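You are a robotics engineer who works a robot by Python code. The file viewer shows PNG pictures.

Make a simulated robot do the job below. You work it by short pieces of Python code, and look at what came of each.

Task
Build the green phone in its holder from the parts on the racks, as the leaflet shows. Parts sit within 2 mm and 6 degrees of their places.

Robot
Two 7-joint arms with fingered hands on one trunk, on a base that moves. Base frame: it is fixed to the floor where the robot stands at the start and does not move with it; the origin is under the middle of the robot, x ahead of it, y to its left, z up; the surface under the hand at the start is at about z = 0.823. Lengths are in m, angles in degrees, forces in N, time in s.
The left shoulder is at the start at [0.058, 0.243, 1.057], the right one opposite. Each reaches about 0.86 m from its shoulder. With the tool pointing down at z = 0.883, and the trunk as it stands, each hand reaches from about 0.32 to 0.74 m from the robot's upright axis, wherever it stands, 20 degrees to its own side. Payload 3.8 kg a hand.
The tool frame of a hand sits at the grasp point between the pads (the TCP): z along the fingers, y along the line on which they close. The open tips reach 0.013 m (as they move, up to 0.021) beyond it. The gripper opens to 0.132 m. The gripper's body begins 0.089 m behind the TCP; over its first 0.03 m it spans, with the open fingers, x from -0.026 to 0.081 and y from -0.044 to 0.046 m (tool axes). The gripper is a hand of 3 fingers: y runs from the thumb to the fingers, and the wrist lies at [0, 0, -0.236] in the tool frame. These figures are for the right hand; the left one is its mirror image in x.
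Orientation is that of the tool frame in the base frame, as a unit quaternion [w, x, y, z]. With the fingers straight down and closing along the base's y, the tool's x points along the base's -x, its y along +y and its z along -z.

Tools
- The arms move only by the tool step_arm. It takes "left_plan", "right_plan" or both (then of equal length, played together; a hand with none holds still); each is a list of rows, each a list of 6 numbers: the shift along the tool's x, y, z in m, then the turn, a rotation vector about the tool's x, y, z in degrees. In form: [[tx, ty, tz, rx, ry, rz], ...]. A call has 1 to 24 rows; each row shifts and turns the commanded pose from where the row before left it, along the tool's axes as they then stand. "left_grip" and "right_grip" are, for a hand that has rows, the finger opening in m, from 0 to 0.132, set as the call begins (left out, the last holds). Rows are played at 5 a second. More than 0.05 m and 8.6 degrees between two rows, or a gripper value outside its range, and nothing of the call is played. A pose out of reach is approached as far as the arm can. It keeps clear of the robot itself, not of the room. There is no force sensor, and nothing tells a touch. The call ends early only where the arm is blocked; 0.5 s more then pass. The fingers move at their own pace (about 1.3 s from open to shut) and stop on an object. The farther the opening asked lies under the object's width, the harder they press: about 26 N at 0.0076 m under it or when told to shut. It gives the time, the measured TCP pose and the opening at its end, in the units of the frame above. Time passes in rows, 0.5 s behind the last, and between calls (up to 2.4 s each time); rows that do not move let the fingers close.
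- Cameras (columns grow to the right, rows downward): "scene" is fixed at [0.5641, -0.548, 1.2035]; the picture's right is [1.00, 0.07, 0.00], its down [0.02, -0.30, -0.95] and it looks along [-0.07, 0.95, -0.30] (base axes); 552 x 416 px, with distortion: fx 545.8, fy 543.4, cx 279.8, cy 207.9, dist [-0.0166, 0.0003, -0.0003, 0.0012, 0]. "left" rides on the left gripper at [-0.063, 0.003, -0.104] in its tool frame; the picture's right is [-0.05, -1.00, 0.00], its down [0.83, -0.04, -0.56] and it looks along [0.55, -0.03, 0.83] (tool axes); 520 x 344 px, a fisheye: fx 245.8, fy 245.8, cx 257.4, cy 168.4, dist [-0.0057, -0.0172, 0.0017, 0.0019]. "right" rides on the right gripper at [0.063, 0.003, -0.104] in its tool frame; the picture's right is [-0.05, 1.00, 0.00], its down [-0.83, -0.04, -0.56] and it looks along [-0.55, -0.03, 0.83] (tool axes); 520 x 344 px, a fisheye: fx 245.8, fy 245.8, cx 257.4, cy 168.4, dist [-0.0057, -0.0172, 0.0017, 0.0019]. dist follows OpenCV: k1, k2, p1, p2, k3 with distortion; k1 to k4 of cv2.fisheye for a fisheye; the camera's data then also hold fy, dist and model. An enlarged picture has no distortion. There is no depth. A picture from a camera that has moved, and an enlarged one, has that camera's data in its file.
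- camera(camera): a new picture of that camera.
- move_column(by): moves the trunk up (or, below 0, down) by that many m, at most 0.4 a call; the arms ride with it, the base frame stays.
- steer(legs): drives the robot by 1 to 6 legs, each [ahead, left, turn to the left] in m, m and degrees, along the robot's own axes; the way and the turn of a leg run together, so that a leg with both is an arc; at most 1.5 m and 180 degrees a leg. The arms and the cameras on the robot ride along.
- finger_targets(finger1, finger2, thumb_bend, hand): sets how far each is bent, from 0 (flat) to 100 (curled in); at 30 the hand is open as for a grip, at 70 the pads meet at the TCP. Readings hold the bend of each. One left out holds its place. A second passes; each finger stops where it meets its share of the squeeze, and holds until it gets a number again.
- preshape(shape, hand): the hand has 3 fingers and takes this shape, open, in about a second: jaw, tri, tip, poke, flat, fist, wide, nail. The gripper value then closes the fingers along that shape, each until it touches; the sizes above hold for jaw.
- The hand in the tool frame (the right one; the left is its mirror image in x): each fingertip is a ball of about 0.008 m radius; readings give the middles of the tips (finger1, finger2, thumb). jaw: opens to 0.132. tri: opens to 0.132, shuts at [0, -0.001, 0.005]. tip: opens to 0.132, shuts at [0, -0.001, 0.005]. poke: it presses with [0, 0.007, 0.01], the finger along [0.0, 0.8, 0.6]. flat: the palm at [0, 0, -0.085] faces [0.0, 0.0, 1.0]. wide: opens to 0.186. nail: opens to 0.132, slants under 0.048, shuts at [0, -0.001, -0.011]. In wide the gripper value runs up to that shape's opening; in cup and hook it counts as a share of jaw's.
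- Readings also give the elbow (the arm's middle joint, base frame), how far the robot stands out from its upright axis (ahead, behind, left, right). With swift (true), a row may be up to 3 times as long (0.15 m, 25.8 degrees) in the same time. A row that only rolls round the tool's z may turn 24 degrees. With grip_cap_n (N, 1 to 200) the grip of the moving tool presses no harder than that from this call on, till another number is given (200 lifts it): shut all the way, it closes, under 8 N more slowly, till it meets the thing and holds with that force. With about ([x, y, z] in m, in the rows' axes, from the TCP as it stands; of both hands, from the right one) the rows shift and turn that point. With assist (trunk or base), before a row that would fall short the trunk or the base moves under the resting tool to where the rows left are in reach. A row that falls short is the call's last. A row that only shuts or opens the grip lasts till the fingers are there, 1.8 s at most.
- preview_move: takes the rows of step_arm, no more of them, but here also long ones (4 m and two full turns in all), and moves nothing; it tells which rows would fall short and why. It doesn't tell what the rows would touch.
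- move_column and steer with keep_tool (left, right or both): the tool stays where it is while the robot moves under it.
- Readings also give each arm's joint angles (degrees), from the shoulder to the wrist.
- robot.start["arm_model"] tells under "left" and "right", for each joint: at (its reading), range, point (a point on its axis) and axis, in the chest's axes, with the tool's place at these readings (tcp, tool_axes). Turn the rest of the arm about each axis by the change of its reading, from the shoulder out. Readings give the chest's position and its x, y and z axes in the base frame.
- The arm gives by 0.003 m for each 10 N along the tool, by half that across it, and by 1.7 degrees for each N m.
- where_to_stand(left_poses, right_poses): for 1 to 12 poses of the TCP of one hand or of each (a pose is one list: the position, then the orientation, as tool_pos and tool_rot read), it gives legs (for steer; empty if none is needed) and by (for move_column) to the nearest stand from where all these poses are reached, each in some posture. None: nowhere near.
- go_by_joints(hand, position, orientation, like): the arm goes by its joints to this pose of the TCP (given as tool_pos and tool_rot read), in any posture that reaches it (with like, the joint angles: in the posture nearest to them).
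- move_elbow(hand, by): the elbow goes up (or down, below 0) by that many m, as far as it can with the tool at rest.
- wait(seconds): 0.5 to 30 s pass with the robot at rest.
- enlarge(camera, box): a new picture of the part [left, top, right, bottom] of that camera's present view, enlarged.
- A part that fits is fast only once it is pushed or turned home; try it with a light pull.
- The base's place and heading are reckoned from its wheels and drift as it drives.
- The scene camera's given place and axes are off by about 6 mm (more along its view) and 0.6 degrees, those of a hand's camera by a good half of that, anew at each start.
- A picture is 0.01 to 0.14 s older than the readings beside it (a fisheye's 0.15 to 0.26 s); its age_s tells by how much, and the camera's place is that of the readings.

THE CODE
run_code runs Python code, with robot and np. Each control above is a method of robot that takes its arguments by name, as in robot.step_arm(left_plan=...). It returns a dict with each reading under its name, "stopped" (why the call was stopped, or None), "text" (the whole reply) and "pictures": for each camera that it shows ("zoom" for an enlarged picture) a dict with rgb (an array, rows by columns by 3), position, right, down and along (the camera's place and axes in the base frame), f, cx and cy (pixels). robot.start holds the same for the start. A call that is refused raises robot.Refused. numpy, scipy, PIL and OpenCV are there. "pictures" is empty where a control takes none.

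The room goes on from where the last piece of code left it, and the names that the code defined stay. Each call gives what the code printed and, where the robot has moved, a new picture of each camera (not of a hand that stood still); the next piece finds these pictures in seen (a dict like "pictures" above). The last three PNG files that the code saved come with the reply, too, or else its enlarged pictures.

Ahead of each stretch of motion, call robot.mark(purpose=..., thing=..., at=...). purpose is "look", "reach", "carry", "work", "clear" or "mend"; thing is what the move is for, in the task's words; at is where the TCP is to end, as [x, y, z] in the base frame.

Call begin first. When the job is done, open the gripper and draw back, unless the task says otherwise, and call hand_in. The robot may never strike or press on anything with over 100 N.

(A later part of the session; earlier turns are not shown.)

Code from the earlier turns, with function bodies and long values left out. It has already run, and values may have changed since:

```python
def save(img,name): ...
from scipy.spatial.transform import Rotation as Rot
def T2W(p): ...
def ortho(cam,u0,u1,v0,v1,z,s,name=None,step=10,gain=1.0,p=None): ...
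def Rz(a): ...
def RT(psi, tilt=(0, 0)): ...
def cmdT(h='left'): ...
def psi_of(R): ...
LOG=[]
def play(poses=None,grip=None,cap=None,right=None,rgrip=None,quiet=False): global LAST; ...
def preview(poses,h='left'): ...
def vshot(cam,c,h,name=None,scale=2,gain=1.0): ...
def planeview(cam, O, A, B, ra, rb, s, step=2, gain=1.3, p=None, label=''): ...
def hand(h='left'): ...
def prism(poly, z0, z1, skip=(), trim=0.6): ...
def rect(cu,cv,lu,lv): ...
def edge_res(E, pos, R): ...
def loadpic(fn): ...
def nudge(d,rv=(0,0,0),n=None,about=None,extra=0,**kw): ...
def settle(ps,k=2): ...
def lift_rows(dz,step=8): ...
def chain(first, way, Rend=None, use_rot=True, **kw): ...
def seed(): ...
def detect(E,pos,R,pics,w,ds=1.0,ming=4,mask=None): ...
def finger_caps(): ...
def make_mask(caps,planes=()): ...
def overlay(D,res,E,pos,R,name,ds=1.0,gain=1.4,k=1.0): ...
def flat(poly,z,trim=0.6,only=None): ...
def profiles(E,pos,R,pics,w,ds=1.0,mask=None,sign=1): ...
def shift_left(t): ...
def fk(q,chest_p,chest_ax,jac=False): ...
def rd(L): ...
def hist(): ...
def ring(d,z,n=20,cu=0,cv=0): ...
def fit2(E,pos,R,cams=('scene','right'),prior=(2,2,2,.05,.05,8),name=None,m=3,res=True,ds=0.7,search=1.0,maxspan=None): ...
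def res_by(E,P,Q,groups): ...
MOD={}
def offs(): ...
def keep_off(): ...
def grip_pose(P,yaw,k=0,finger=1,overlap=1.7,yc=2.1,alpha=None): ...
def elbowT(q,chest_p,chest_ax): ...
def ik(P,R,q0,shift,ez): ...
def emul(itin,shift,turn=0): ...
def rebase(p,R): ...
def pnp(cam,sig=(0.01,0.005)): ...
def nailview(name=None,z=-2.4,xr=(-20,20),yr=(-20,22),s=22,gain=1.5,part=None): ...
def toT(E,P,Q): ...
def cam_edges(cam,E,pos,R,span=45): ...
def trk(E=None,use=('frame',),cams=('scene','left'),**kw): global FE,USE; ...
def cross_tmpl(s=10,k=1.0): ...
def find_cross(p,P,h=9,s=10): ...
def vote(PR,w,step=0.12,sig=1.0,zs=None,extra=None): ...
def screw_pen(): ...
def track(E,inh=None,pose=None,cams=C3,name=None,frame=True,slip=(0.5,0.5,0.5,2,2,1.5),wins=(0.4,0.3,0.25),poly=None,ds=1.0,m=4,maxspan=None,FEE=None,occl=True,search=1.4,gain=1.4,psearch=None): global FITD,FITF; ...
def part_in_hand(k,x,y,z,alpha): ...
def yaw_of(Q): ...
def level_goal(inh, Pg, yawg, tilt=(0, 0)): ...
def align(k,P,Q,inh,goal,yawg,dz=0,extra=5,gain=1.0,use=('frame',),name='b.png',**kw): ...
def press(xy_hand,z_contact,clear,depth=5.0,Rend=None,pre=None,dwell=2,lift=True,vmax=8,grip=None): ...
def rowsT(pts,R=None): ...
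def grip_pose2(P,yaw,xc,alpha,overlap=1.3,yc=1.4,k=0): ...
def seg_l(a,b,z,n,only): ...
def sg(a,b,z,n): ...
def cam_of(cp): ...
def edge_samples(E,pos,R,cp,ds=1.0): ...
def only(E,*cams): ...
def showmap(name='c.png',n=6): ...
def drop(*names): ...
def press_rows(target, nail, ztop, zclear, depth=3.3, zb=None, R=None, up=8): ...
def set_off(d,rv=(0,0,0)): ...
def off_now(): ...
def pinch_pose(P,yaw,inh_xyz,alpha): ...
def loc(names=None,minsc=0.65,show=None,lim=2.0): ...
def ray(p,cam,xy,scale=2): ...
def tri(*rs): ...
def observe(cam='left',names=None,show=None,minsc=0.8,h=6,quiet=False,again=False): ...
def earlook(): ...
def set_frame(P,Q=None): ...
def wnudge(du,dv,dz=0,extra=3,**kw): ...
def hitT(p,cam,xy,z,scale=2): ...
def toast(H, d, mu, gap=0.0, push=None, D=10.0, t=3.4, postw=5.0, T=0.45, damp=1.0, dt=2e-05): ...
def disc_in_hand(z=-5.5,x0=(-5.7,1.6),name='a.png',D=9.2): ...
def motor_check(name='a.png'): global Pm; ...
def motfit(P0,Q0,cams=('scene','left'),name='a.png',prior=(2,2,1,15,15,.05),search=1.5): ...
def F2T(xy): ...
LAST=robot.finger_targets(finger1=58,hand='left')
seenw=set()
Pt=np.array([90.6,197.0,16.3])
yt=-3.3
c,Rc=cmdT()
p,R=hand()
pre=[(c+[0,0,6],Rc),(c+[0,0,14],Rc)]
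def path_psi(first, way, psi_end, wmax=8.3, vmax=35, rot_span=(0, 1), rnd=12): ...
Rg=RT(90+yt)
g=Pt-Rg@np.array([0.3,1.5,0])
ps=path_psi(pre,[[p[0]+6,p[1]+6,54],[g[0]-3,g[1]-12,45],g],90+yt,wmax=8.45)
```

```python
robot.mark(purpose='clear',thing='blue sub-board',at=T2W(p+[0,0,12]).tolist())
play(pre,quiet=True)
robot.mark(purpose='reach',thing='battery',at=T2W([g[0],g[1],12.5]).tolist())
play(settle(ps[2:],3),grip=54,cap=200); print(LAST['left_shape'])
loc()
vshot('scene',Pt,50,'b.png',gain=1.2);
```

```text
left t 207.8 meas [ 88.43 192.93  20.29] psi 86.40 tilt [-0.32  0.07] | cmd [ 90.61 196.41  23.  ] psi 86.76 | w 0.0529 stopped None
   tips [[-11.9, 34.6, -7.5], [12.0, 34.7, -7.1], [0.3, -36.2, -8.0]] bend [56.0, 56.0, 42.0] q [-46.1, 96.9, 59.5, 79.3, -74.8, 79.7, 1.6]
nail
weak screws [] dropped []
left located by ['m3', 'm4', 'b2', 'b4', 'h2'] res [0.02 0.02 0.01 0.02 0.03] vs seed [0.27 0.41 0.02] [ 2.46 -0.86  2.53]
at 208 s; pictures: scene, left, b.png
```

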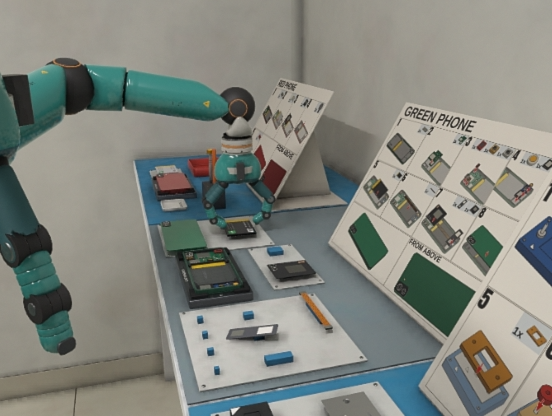

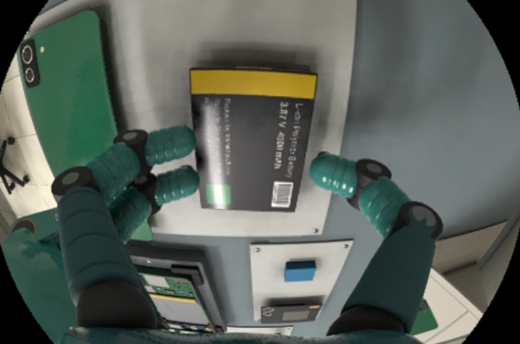

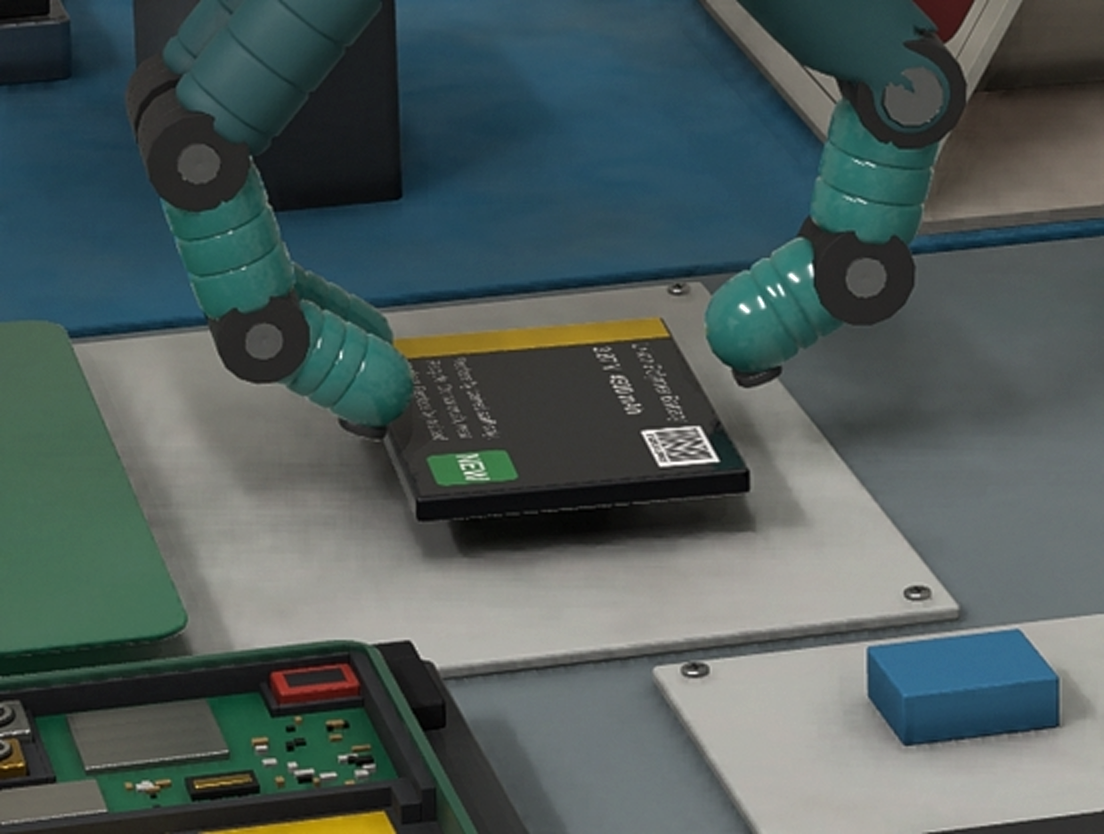

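```python
print(hand()[0],off_now())
BW,BL,BH=57.5,83.5,4.4
def batmod(): return prism(rect(0,0,BW,BL),-BH,-0.1,trim=2.0)+[sg((-26,BL/2-11.3),(26,BL/2-11.3),0.05,(0,-1))]
MOD['bat']=batmod()
P,Q,pics=fit2(MOD['bat'],Pt,Rz(yt),cams=('scene','left'),prior=(2,2,1,.3,.3,3),search=2.0,name='b.png',maxspan=50,ds=1.0)
edge_res(MOD['bat'],P,Q)
p,R=hand(); ex,ey,ez=R.T; print('in hand',(R.T@(P-p)).round(2),'yaw rel',yaw_of(Q)-psi_of(R)+90)
im1=planeview('scene',p+ex*(17),-ey,ez,(-44,-26),(-10,4),40,step=1,gain=1.7,label='f2, plane x=17, right=-y')
im2=planeview('scene',p+ex*(5.2),-ey,ez,(23,41),(-10,4),40,step=1,gain=1.7,label='thumb, plane x=5.2')
save(np.vstack([im1,im2]),'a.png')
nailview('c.png',z=0,xr=(-20,22),yr=(-40,42),s=14);
```

```text
[ 93.6784 196.0122  19.7091] (array([ 3.06, -0.4 , -3.29]), array([-0.36,  0.26, -0.27]))
fit [ 89.93 197.37  16.16] yaw -3.27 tilt [0.06 0.03] [('scene', 59, 55), ('scene', 58, 49), ('scene', 55, 49), ('scene', 93, 93), ('left', 59, 54), ('left', 67, 61), ('left', 66, 66), ('left', 67, 67)]
0 [ 28.8 -39.8] [28.8 39.8] {'scene': (-0.09, 74), 'left': (0.01, 79)}
1 [26.8 41.8] [-26.8  41.8] {'scene': (0.06, 49), 'left': (0.0, 53)}
2 [-28.8  39.8] [-28.8 -39.8] {'scene': (0.0, 50), 'left': (-0.05, 73)}
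3 [-26.8 -41.8] [ 26.8 -41.8] {'scene': (0.04, 44), 'left': (0.03, 52)}
4 [-26.   30.4] [26.  30.4] {'scene': (-0.06, 48), 'left': (0.13, 2)}
in hand [-1.14  3.81  3.56] yaw rel 0.24847511057626548
at 208 s; pictures: b.png, a.png, c.png
```

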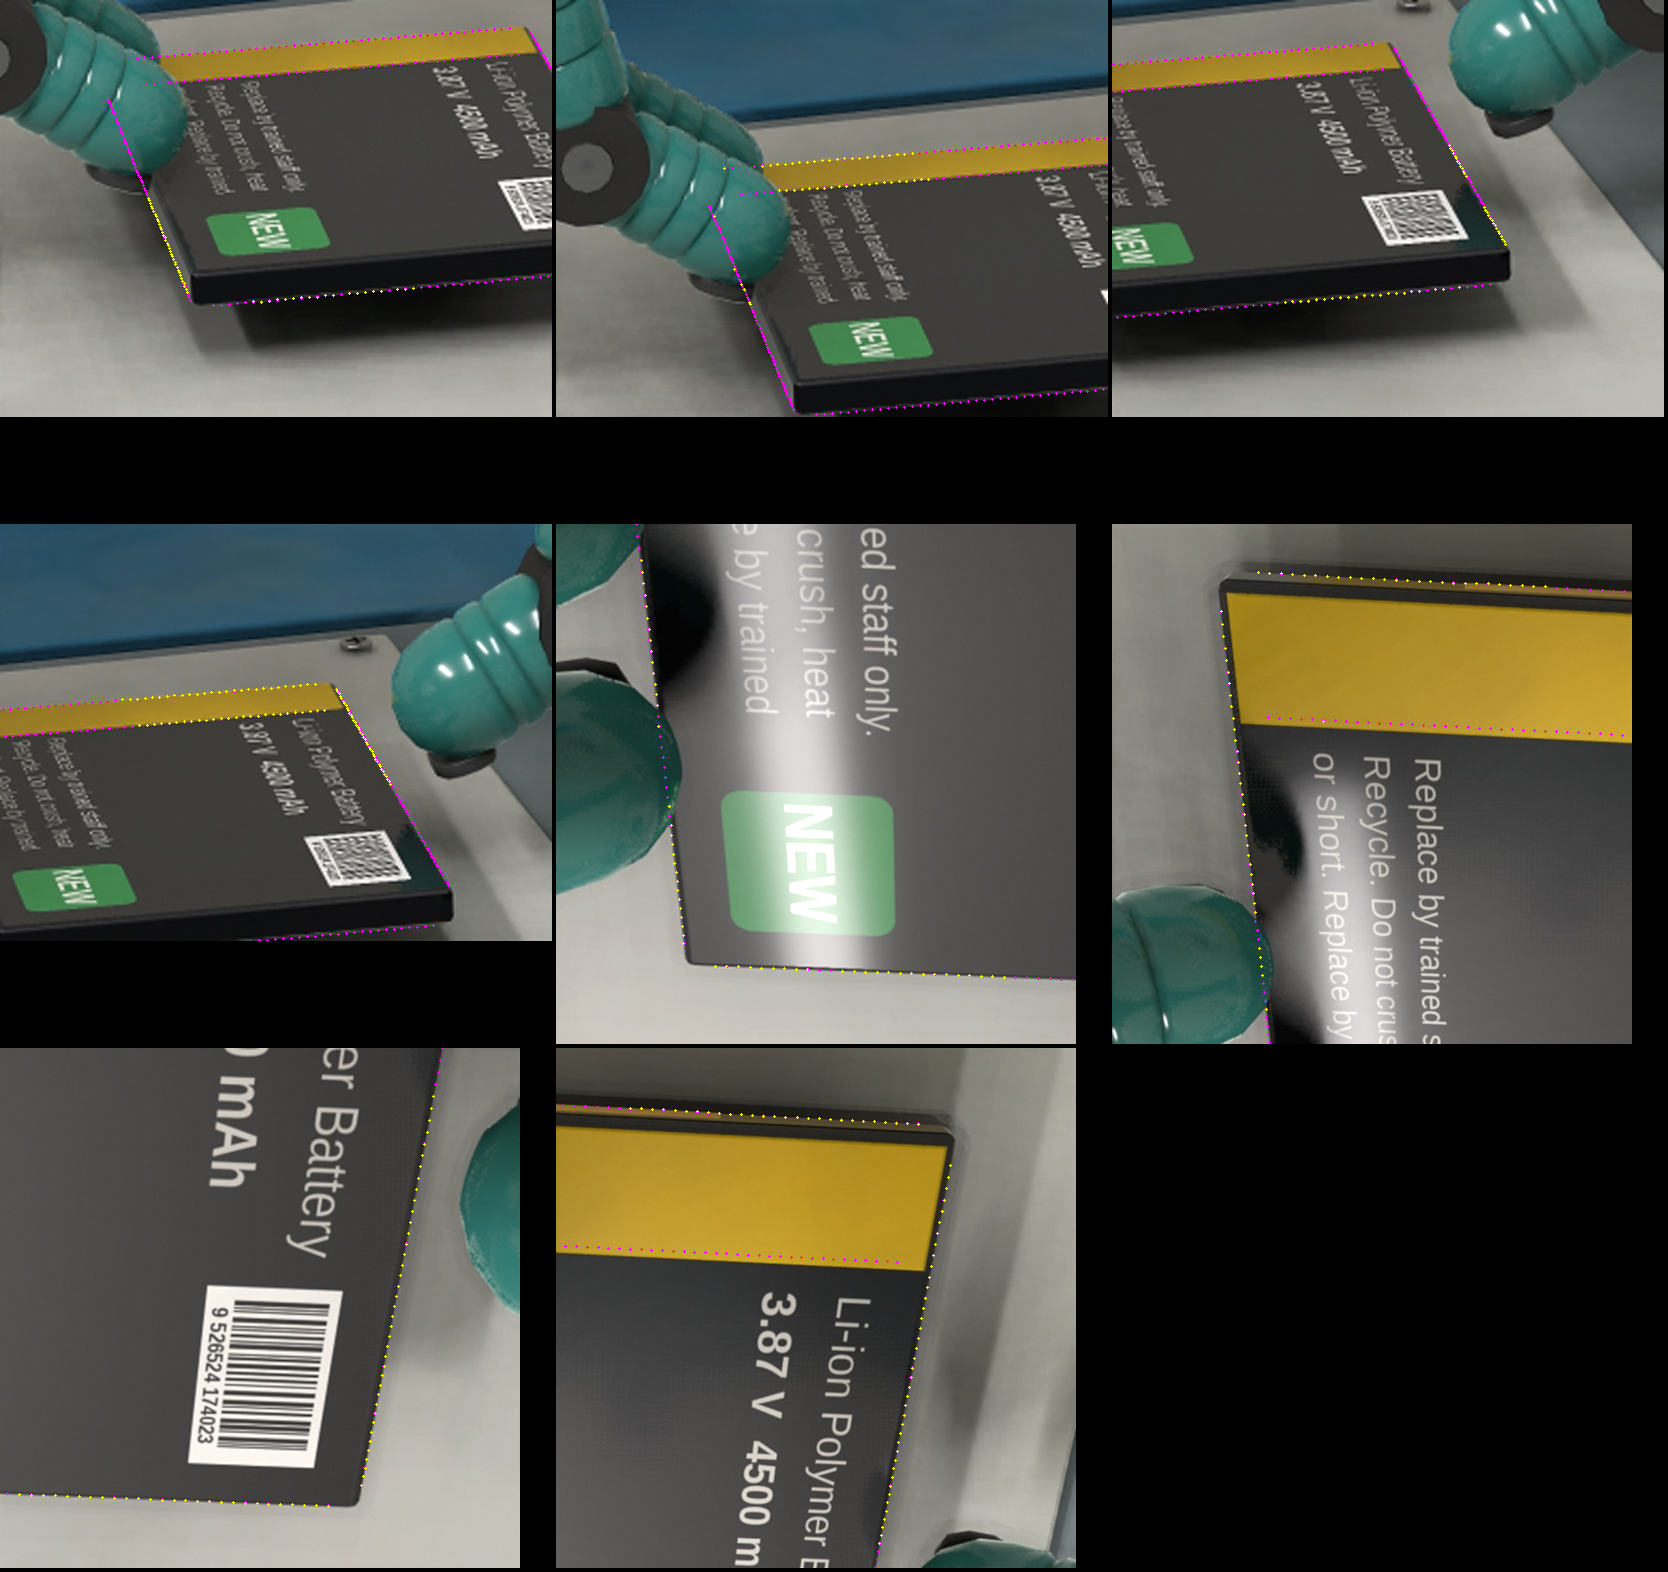

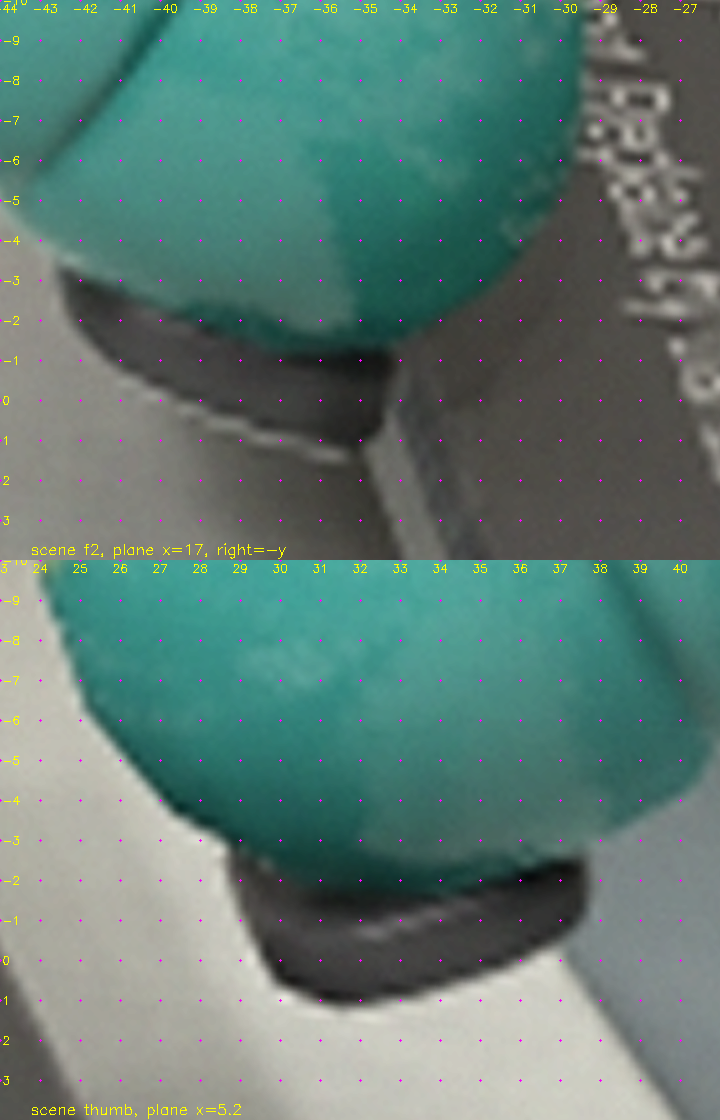

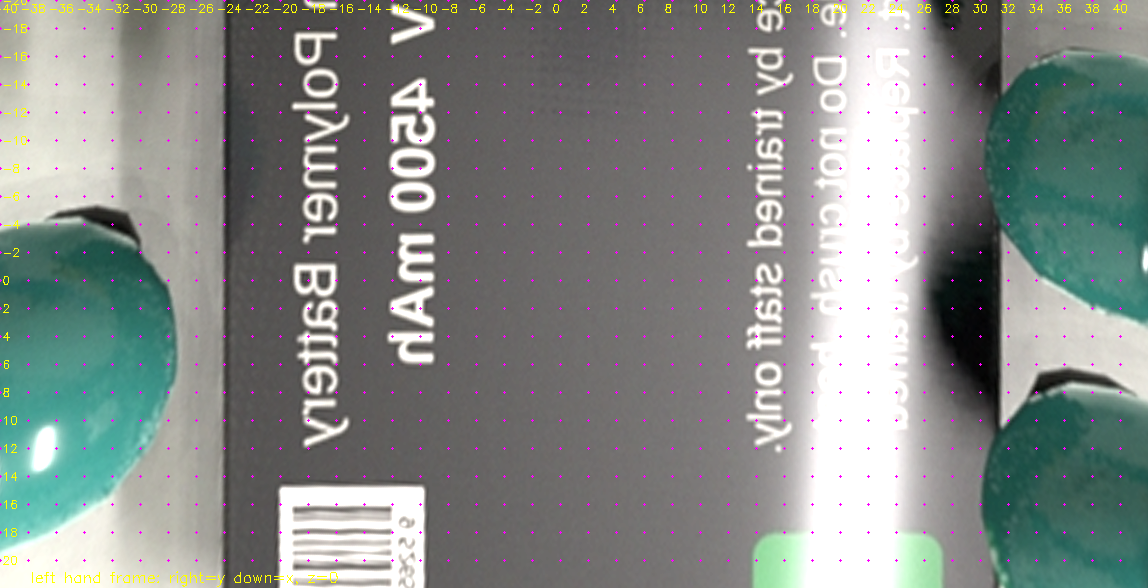

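```python
Pt,yt=P.copy(),yaw_of(Q)
MOD['bat']=prism(rect(0,0,BW,BL),-BH,-0.1,trim=2.0)+[sg((-26,BL/2-11.75),(26,BL/2-11.75),0.05,(0,-1))]
p,R=hand(); g=Pt-R@np.array([0.3,1.7,-3.0]); print(g-p)
d,rv=off_now(); set_off(d+[0.3,0,0.2],rv)
play(settle(rowsT([[g[0],g[1],p[2]-1.0],[g[0],g[1],p[2]-4],[g[0],g[1],g[2]]]),3)); loc()
P,Q,pics=fit2(MOD['bat'],Pt,Rz(yt),cams=('scene','left'),prior=(2,2,1,2,2,3),search=1.0,maxspan=50,ds=1.0)
p,R=hand(); ex,ey,ez=R.T; print('in hand',(R.T@(P-p)).round(2),'yaw rel',yaw_of(Q)-psi_of(R)+90)
vshot('scene',Pt,42,'b.png',gain=1.3);
```

```text
[-2.0561  1.5392 -6.5561]
left t 209.1 meas [ 85.27 194.45  15.59] psi 86.88 tilt [-0.32  0.07] | cmd [ 88.26 197.95  16.24] psi 86.76 | w 0.0529 stopped None
   tips [[-11.9, 34.6, -7.5], [12.0, 34.7, -7.1], [0.3, -36.2, -8.0]] bend [56.0, 56.0, 42.0] q [-46.2, 96.5, 58.7, 79.9, -74.8, 78.7, 2.1]
weak screws [] dropped []
left located by ['m3', 'm4', 'b2', 'b4', 'h2'] res [0.02 0.03 0.01 0.01 0.01] vs seed [-0.02 -0.19  0.3 ] [-1.2   0.68 -0.27]
fit [ 89.91 197.28  16.2 ] yaw -3.23 tilt [0.12 0.01] [('scene', 59, 57), ('scene', 61, 39), ('scene', 63, 51), ('scene', 84, 57), ('left', 65, 59), ('left', 92, 48), ('left', 63, 60), ('left', 92, 64)]
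in hand [-0.05  0.9  -2.46] yaw rel -0.07477034937846838
at 209 s; pictures: scene, left, b.png
```

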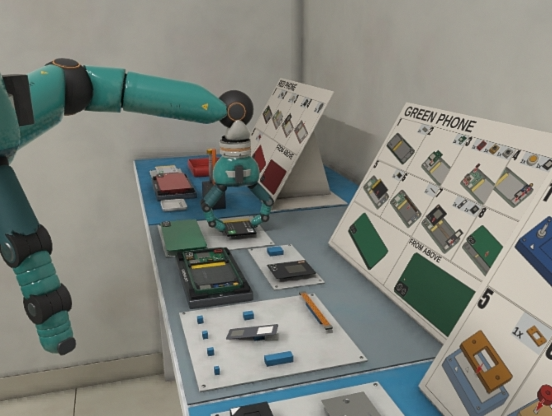

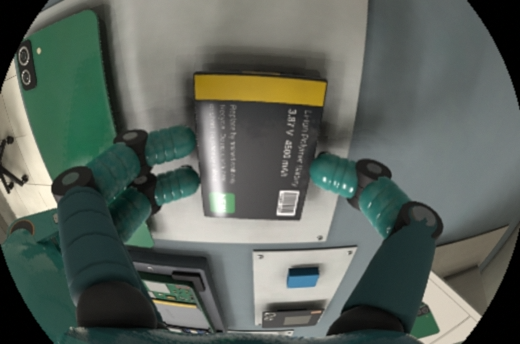

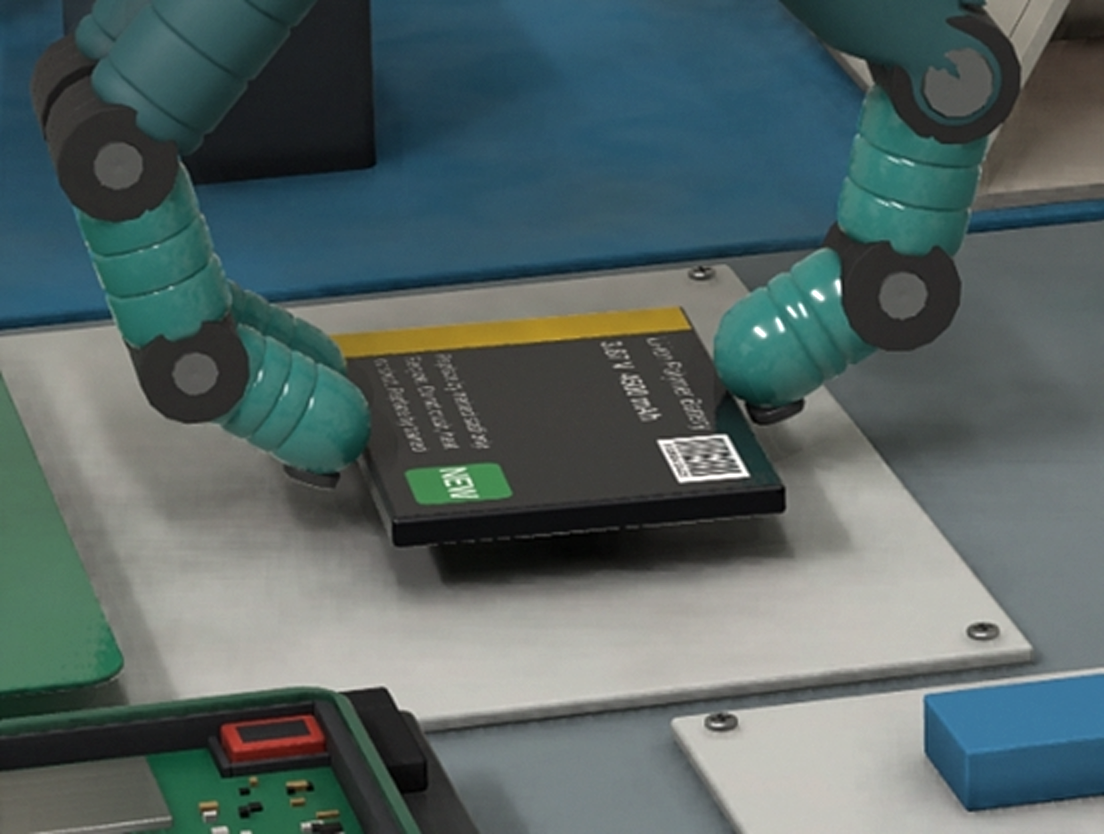

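```python
nudge([0,0,-1.0],n=1,extra=1,quiet=True)
c,Rc=cmdT(); play([(c,Rc)]*3,grip=0,cap=7); loc()
P,Q,pics=fit2(MOD['bat'],Pt,Rz(yt),cams=('scene','left'),prior=(2,2,1,2,2,3),search=1.0,maxspan=50,ds=1.0)
p,R=hand(); ex,ey,ez=R.T; print('in hand',(R.T@(P-p)).round(2),'yaw rel',yaw_of(Q)-psi_of(R)+90, off_now())
inh=(R.T@(P-p),R.T@Q)
im1=planeview('scene',p+ex*(17),-ey,ez,(-42,-24),(-10,4),40,step=1,gain=1.7,label='f2, plane x=17, right=-y')
im2=planeview('scene',p+ex*(5.2),-ey,ez,(21,39),(-10,4),40,step=1,gain=1.7,label='thumb, plane x=5.2')
save(np.vstack([im1,im2]),'a.png')
vshot('scene',Pt,42,'b.png',gain=1.3);
```

```text
left t 210.7 meas [ 86.88 195.34  14.39] psi 86.88 tilt [-0.32  0.07] | cmd [ 88.26 197.95  15.24] psi 86.76 | w 0.0503 stopped None
   tips [[-12.0, 32.0, -9.1], [11.6, 31.8, -9.5], [0.4, -33.9, -9.0]] bend [58.0, 58.0, 42.0] q [-46.2, 96.6, 58.5, 79.7, -74.7, 78.6, 1.8]
weak screws [] dropped []
left located by ['m3', 'm4', 'b2', 'b4', 'h2'] res [0.01 0.03 0.01 0.01 0.02] vs seed [ 0.01 -0.04 -0.04] [ 0.58 -0.02 -1.04]
fit [ 89.37 197.93  16.18] yaw -3.39 tilt [ 0.1  -0.07] [('scene', 54, 52), ('scene', 62, 39), ('scene', 42, 29), ('scene', 76, 49), ('left', 38, 33), ('left', 84, 55), ('left', 42, 30), ('left', 66, 42)]
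in hand [-0.05  2.12 -2.58] yaw rel -0.21762608666676897 (array([ 3.2 , -0.2 , -1.65]), array([-0.35,  0.21,  0.07]))
at 211 s; pictures: scene, a.png, b.png
```

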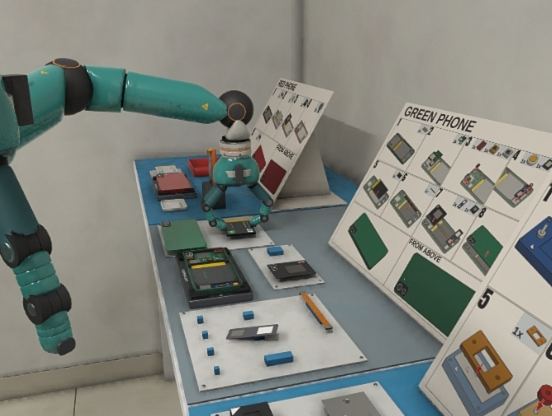

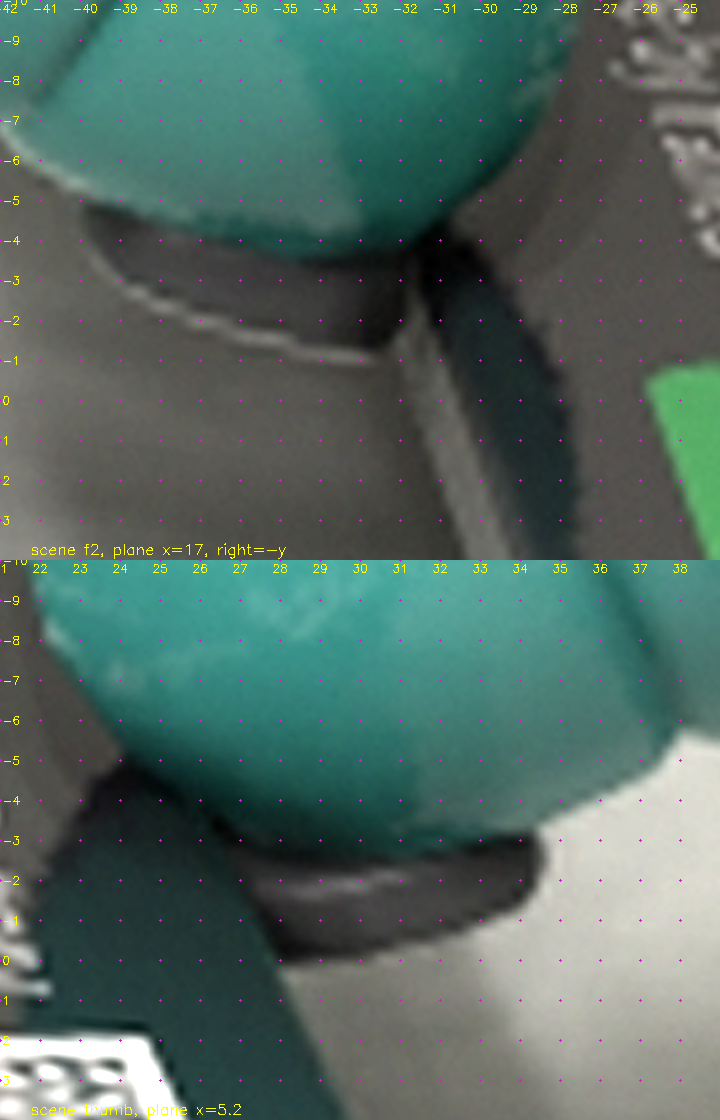

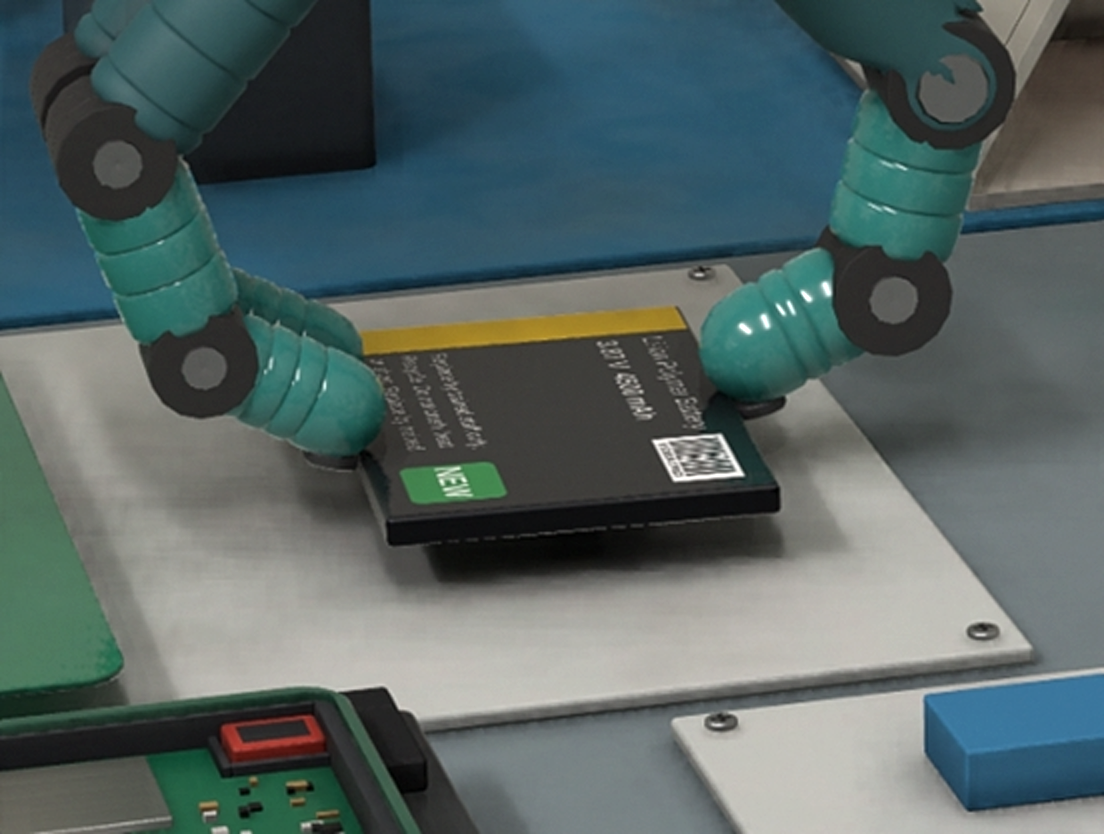

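```python
GT=F2T([0,-12.88]); print(GT)
robot.mark(purpose='carry',thing='battery',at=T2W([GT[0]+2,GT[1],22.5]).tolist())
c,Rc=cmdT()
play(settle([(c+[0,0,2],Rc),(c+[0,0,5],Rc)],3)); loc()
p,R=hand()
P,Q,pics=fit2(MOD['bat'],p+R@inh[0],R@inh[1],cams=('scene','left'),prior=(2,2,1,2,2,3),search=1.0,maxspan=50,ds=1.0)
ex,ey,ez=R.T; print('in hand',(R.T@(P-p)).round(2),'yaw rel',yaw_of(Q)-psi_of(R)+90, off_now())
inh=(R.T@(P-p),R.T@Q)
im1=planeview('scene',p+ex*(17),-ey,ez,(-42,-24),(-10,4),40,step=1,gain=1.7,label='f2, plane x=17, right=-y')
im2=planeview('scene',p+ex*(5.2),-ey,ez,(21,39),(-10,4),40,step=1,gain=1.7,label='thumb, plane x=5.2')
save(np.vstack([im1,im2]),'a.png')
vshot('left',P+Q@[0,41.75,-2],[30,6,4],'b.png',gain=1.6);
```

```text
[ -0.2725 -12.83  ]
left t 211.9 meas [ 85.62 195.39  18.89] psi 86.88 tilt [-0.32  0.07] | cmd [ 88.26 197.95  20.24] psi 86.76 | w 0.0503 stopped None
   tips [[-12.3, 31.5, -10.0], [11.6, 31.8, -9.5], [0.1, -34.4, -9.6]] bend [58.0, 58.0, 42.0] q [-46.0, 96.3, 59.2, 79.7, -75.0, 79.4, 1.9]
weak screws [] dropped []
left located by ['m3', 'm4', 'b2', 'b4', 'h2'] res [0.01 0.02 0.01 0.   0.01] vs seed [-0.01  0.03  0.06] [-0.66 -1.25  0.98]
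fit [ 89.08 198.35  20.02] yaw -3.36 tilt [ 0.04 -0.18] [('scene', 53, 51), ('scene', 61, 47), ('scene', 59, 41), ('scene', 76, 59), ('left', 57, 54), ('left', 83, 54), ('left', 56, 56), ('left', 89, 60)]
in hand [ 0.01  1.67 -2.93] yaw rel -0.22906413972762607 (array([ 2.46,  0.3 , -3.17]), array([-0.34,  0.27,  0.11]))
at 212 s; pictures: scene, left, a.png, b.png
```

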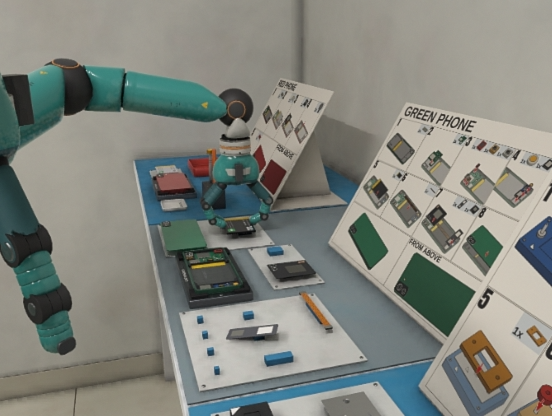

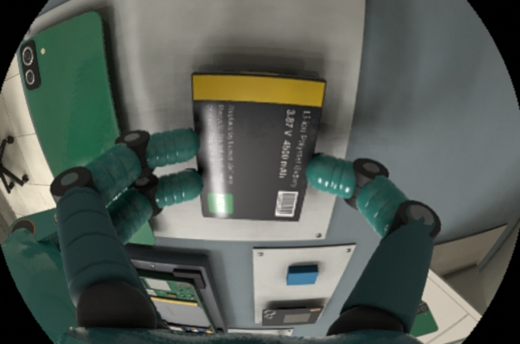

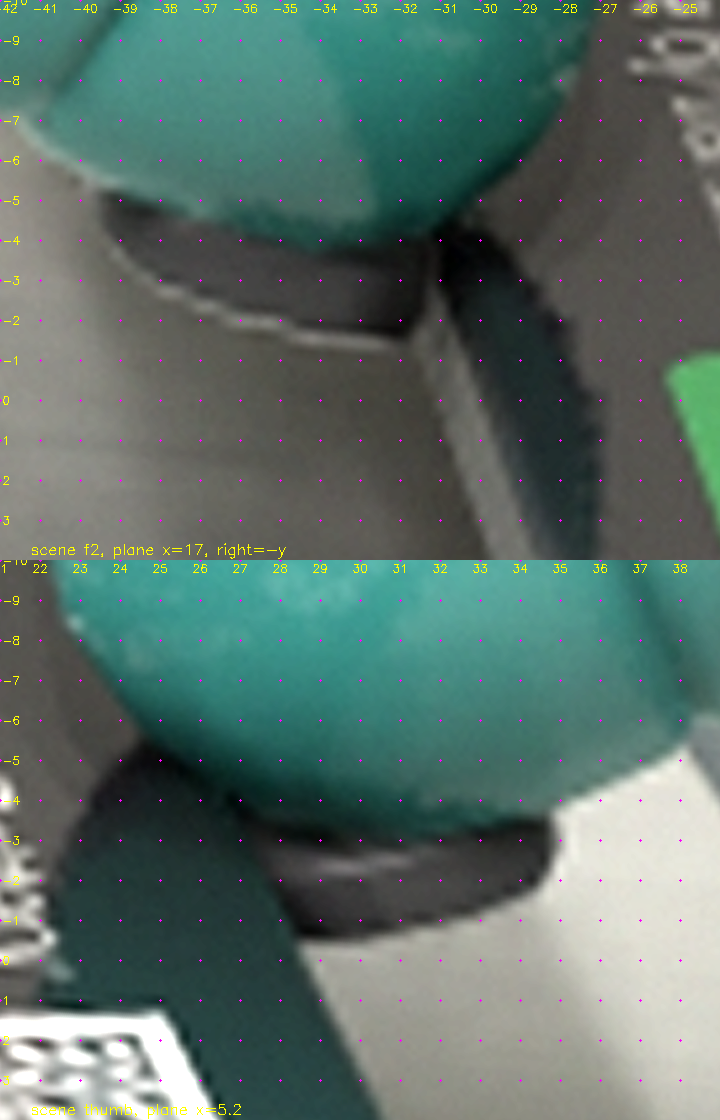

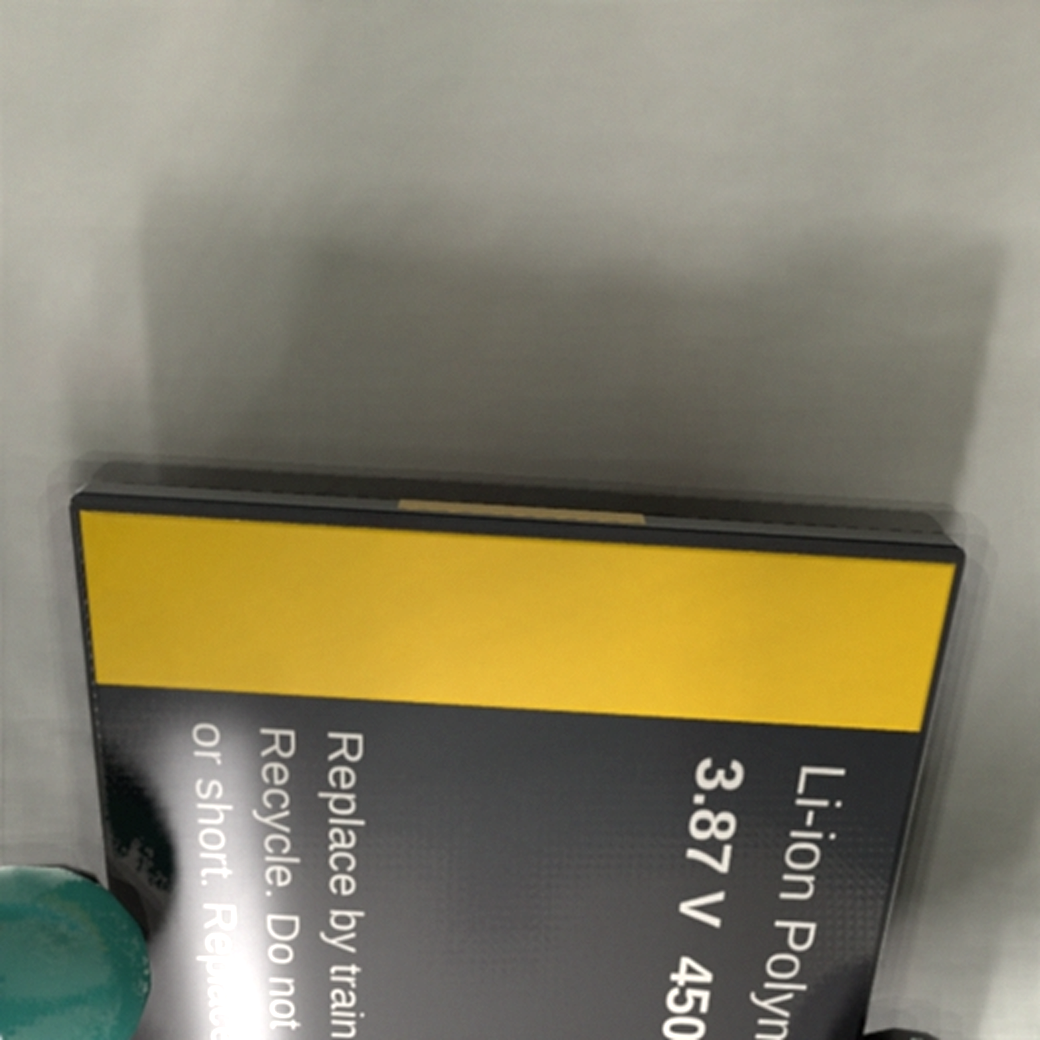

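```python
g,Rg=level_goal(inh,np.r_[GT,28.9],-0.1); print(g,psi_of(Rg))
p,R=hand()
ps=lift_rows(10,step=7)
set_off([2.3,0.3,-1.5],[-0.3,0.1,0.0])
ps=chain(ps,[[p[0]-2,p[1]-4,36],[g[0]+4,g[1]+10,35],g],Rend=Rg,vmax=26)
txt=preview(ps); print(len(ps),txt)
if txt.startswith('every'):
    play(settle(ps,4)); loc()
    P,Q,inh,pics=trk(MOD['bat'],inh=inh,use=['frame'],cams=['scene','left'],slip=(.6,.6,.5,2,2,2),search=1.3,name='b.png',maxspan=50,poly=rect(0,0,BW,BL)); keep_off()
    print('off goal',(P[:2]-GT).round(2)); showmap('c.png')
```

```text
[  1.3977 -12.8188  25.9666] 90.13155550324355
14 every row is in reach
left fingertips at the last pose, as now bent (base frame): [[0.361, 0.238, 0.86], [0.37, 0.215, 0.859], [0.427, 0.25, 0.86]]
left t 215.6 meas [ -3.02 -14.96  26.89] psi 90.34 tilt [ 0.07 -0.09] | cmd [ -0.9  -13.12  27.47] psi 90.13 | w 0.0503 stopped None
   tips [[-12.3, 31.5, -10.0], [11.6, 31.8, -9.5], [0.1, -34.4, -9.6]] bend [58.0, 58.0, 42.0] q [-42.0, 95.4, 66.3, 124.5, -82.1, 82.0, 51.5]
weak screws [] dropped []
left located by ['s1', 'm3'] res [0. 0.] vs seed [0.06 0.02 0.11] [-0.34  0.23  0.03]
  vote hand [-0.1   0.14  0.14] 0.4  vote part [ 0.26 -0.1   0.02] 0.49
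PART [ -0.48 -13.1   29.26] yaw 0.01 tilt [ 0.26 -0.48] [('scene', 42, 40), ('scene', 36, 33), ('scene', 61, 56), ('scene', 71, 68), ('left', 37, 34), ('left', 73, 60), ('left', 55, 50), ('left', 88, 44)] slip [ 0.14  0.01  0.16 -0.02 -0.06  0.06] in hand [-0.    1.53 -3.1 ]
HAND [  1.04 -13.1   26.16] psi 90.19 [-0.04  0.12] -cmd [ 1.95  0.02 -1.31] vs seed [0.02 0.06 0.02] map 396 322 ['s1', 'm3']
off goal [-0.21 -0.27]
[-21. -75.  22.] 85 med 0.07 mad 0.07
[-27.  27.  21.] 93 med 0.06 mad 0.07
[ 24. -69.  22.] 118 med 0.08 mad 0.08
[ 36. -13.  23.] 13 med -0.07 mad 0.07
[28. 26. 22.] 87 med 0.08 mad 0.08
at 216 s; pictures: scene, left, b.png, c.png
```

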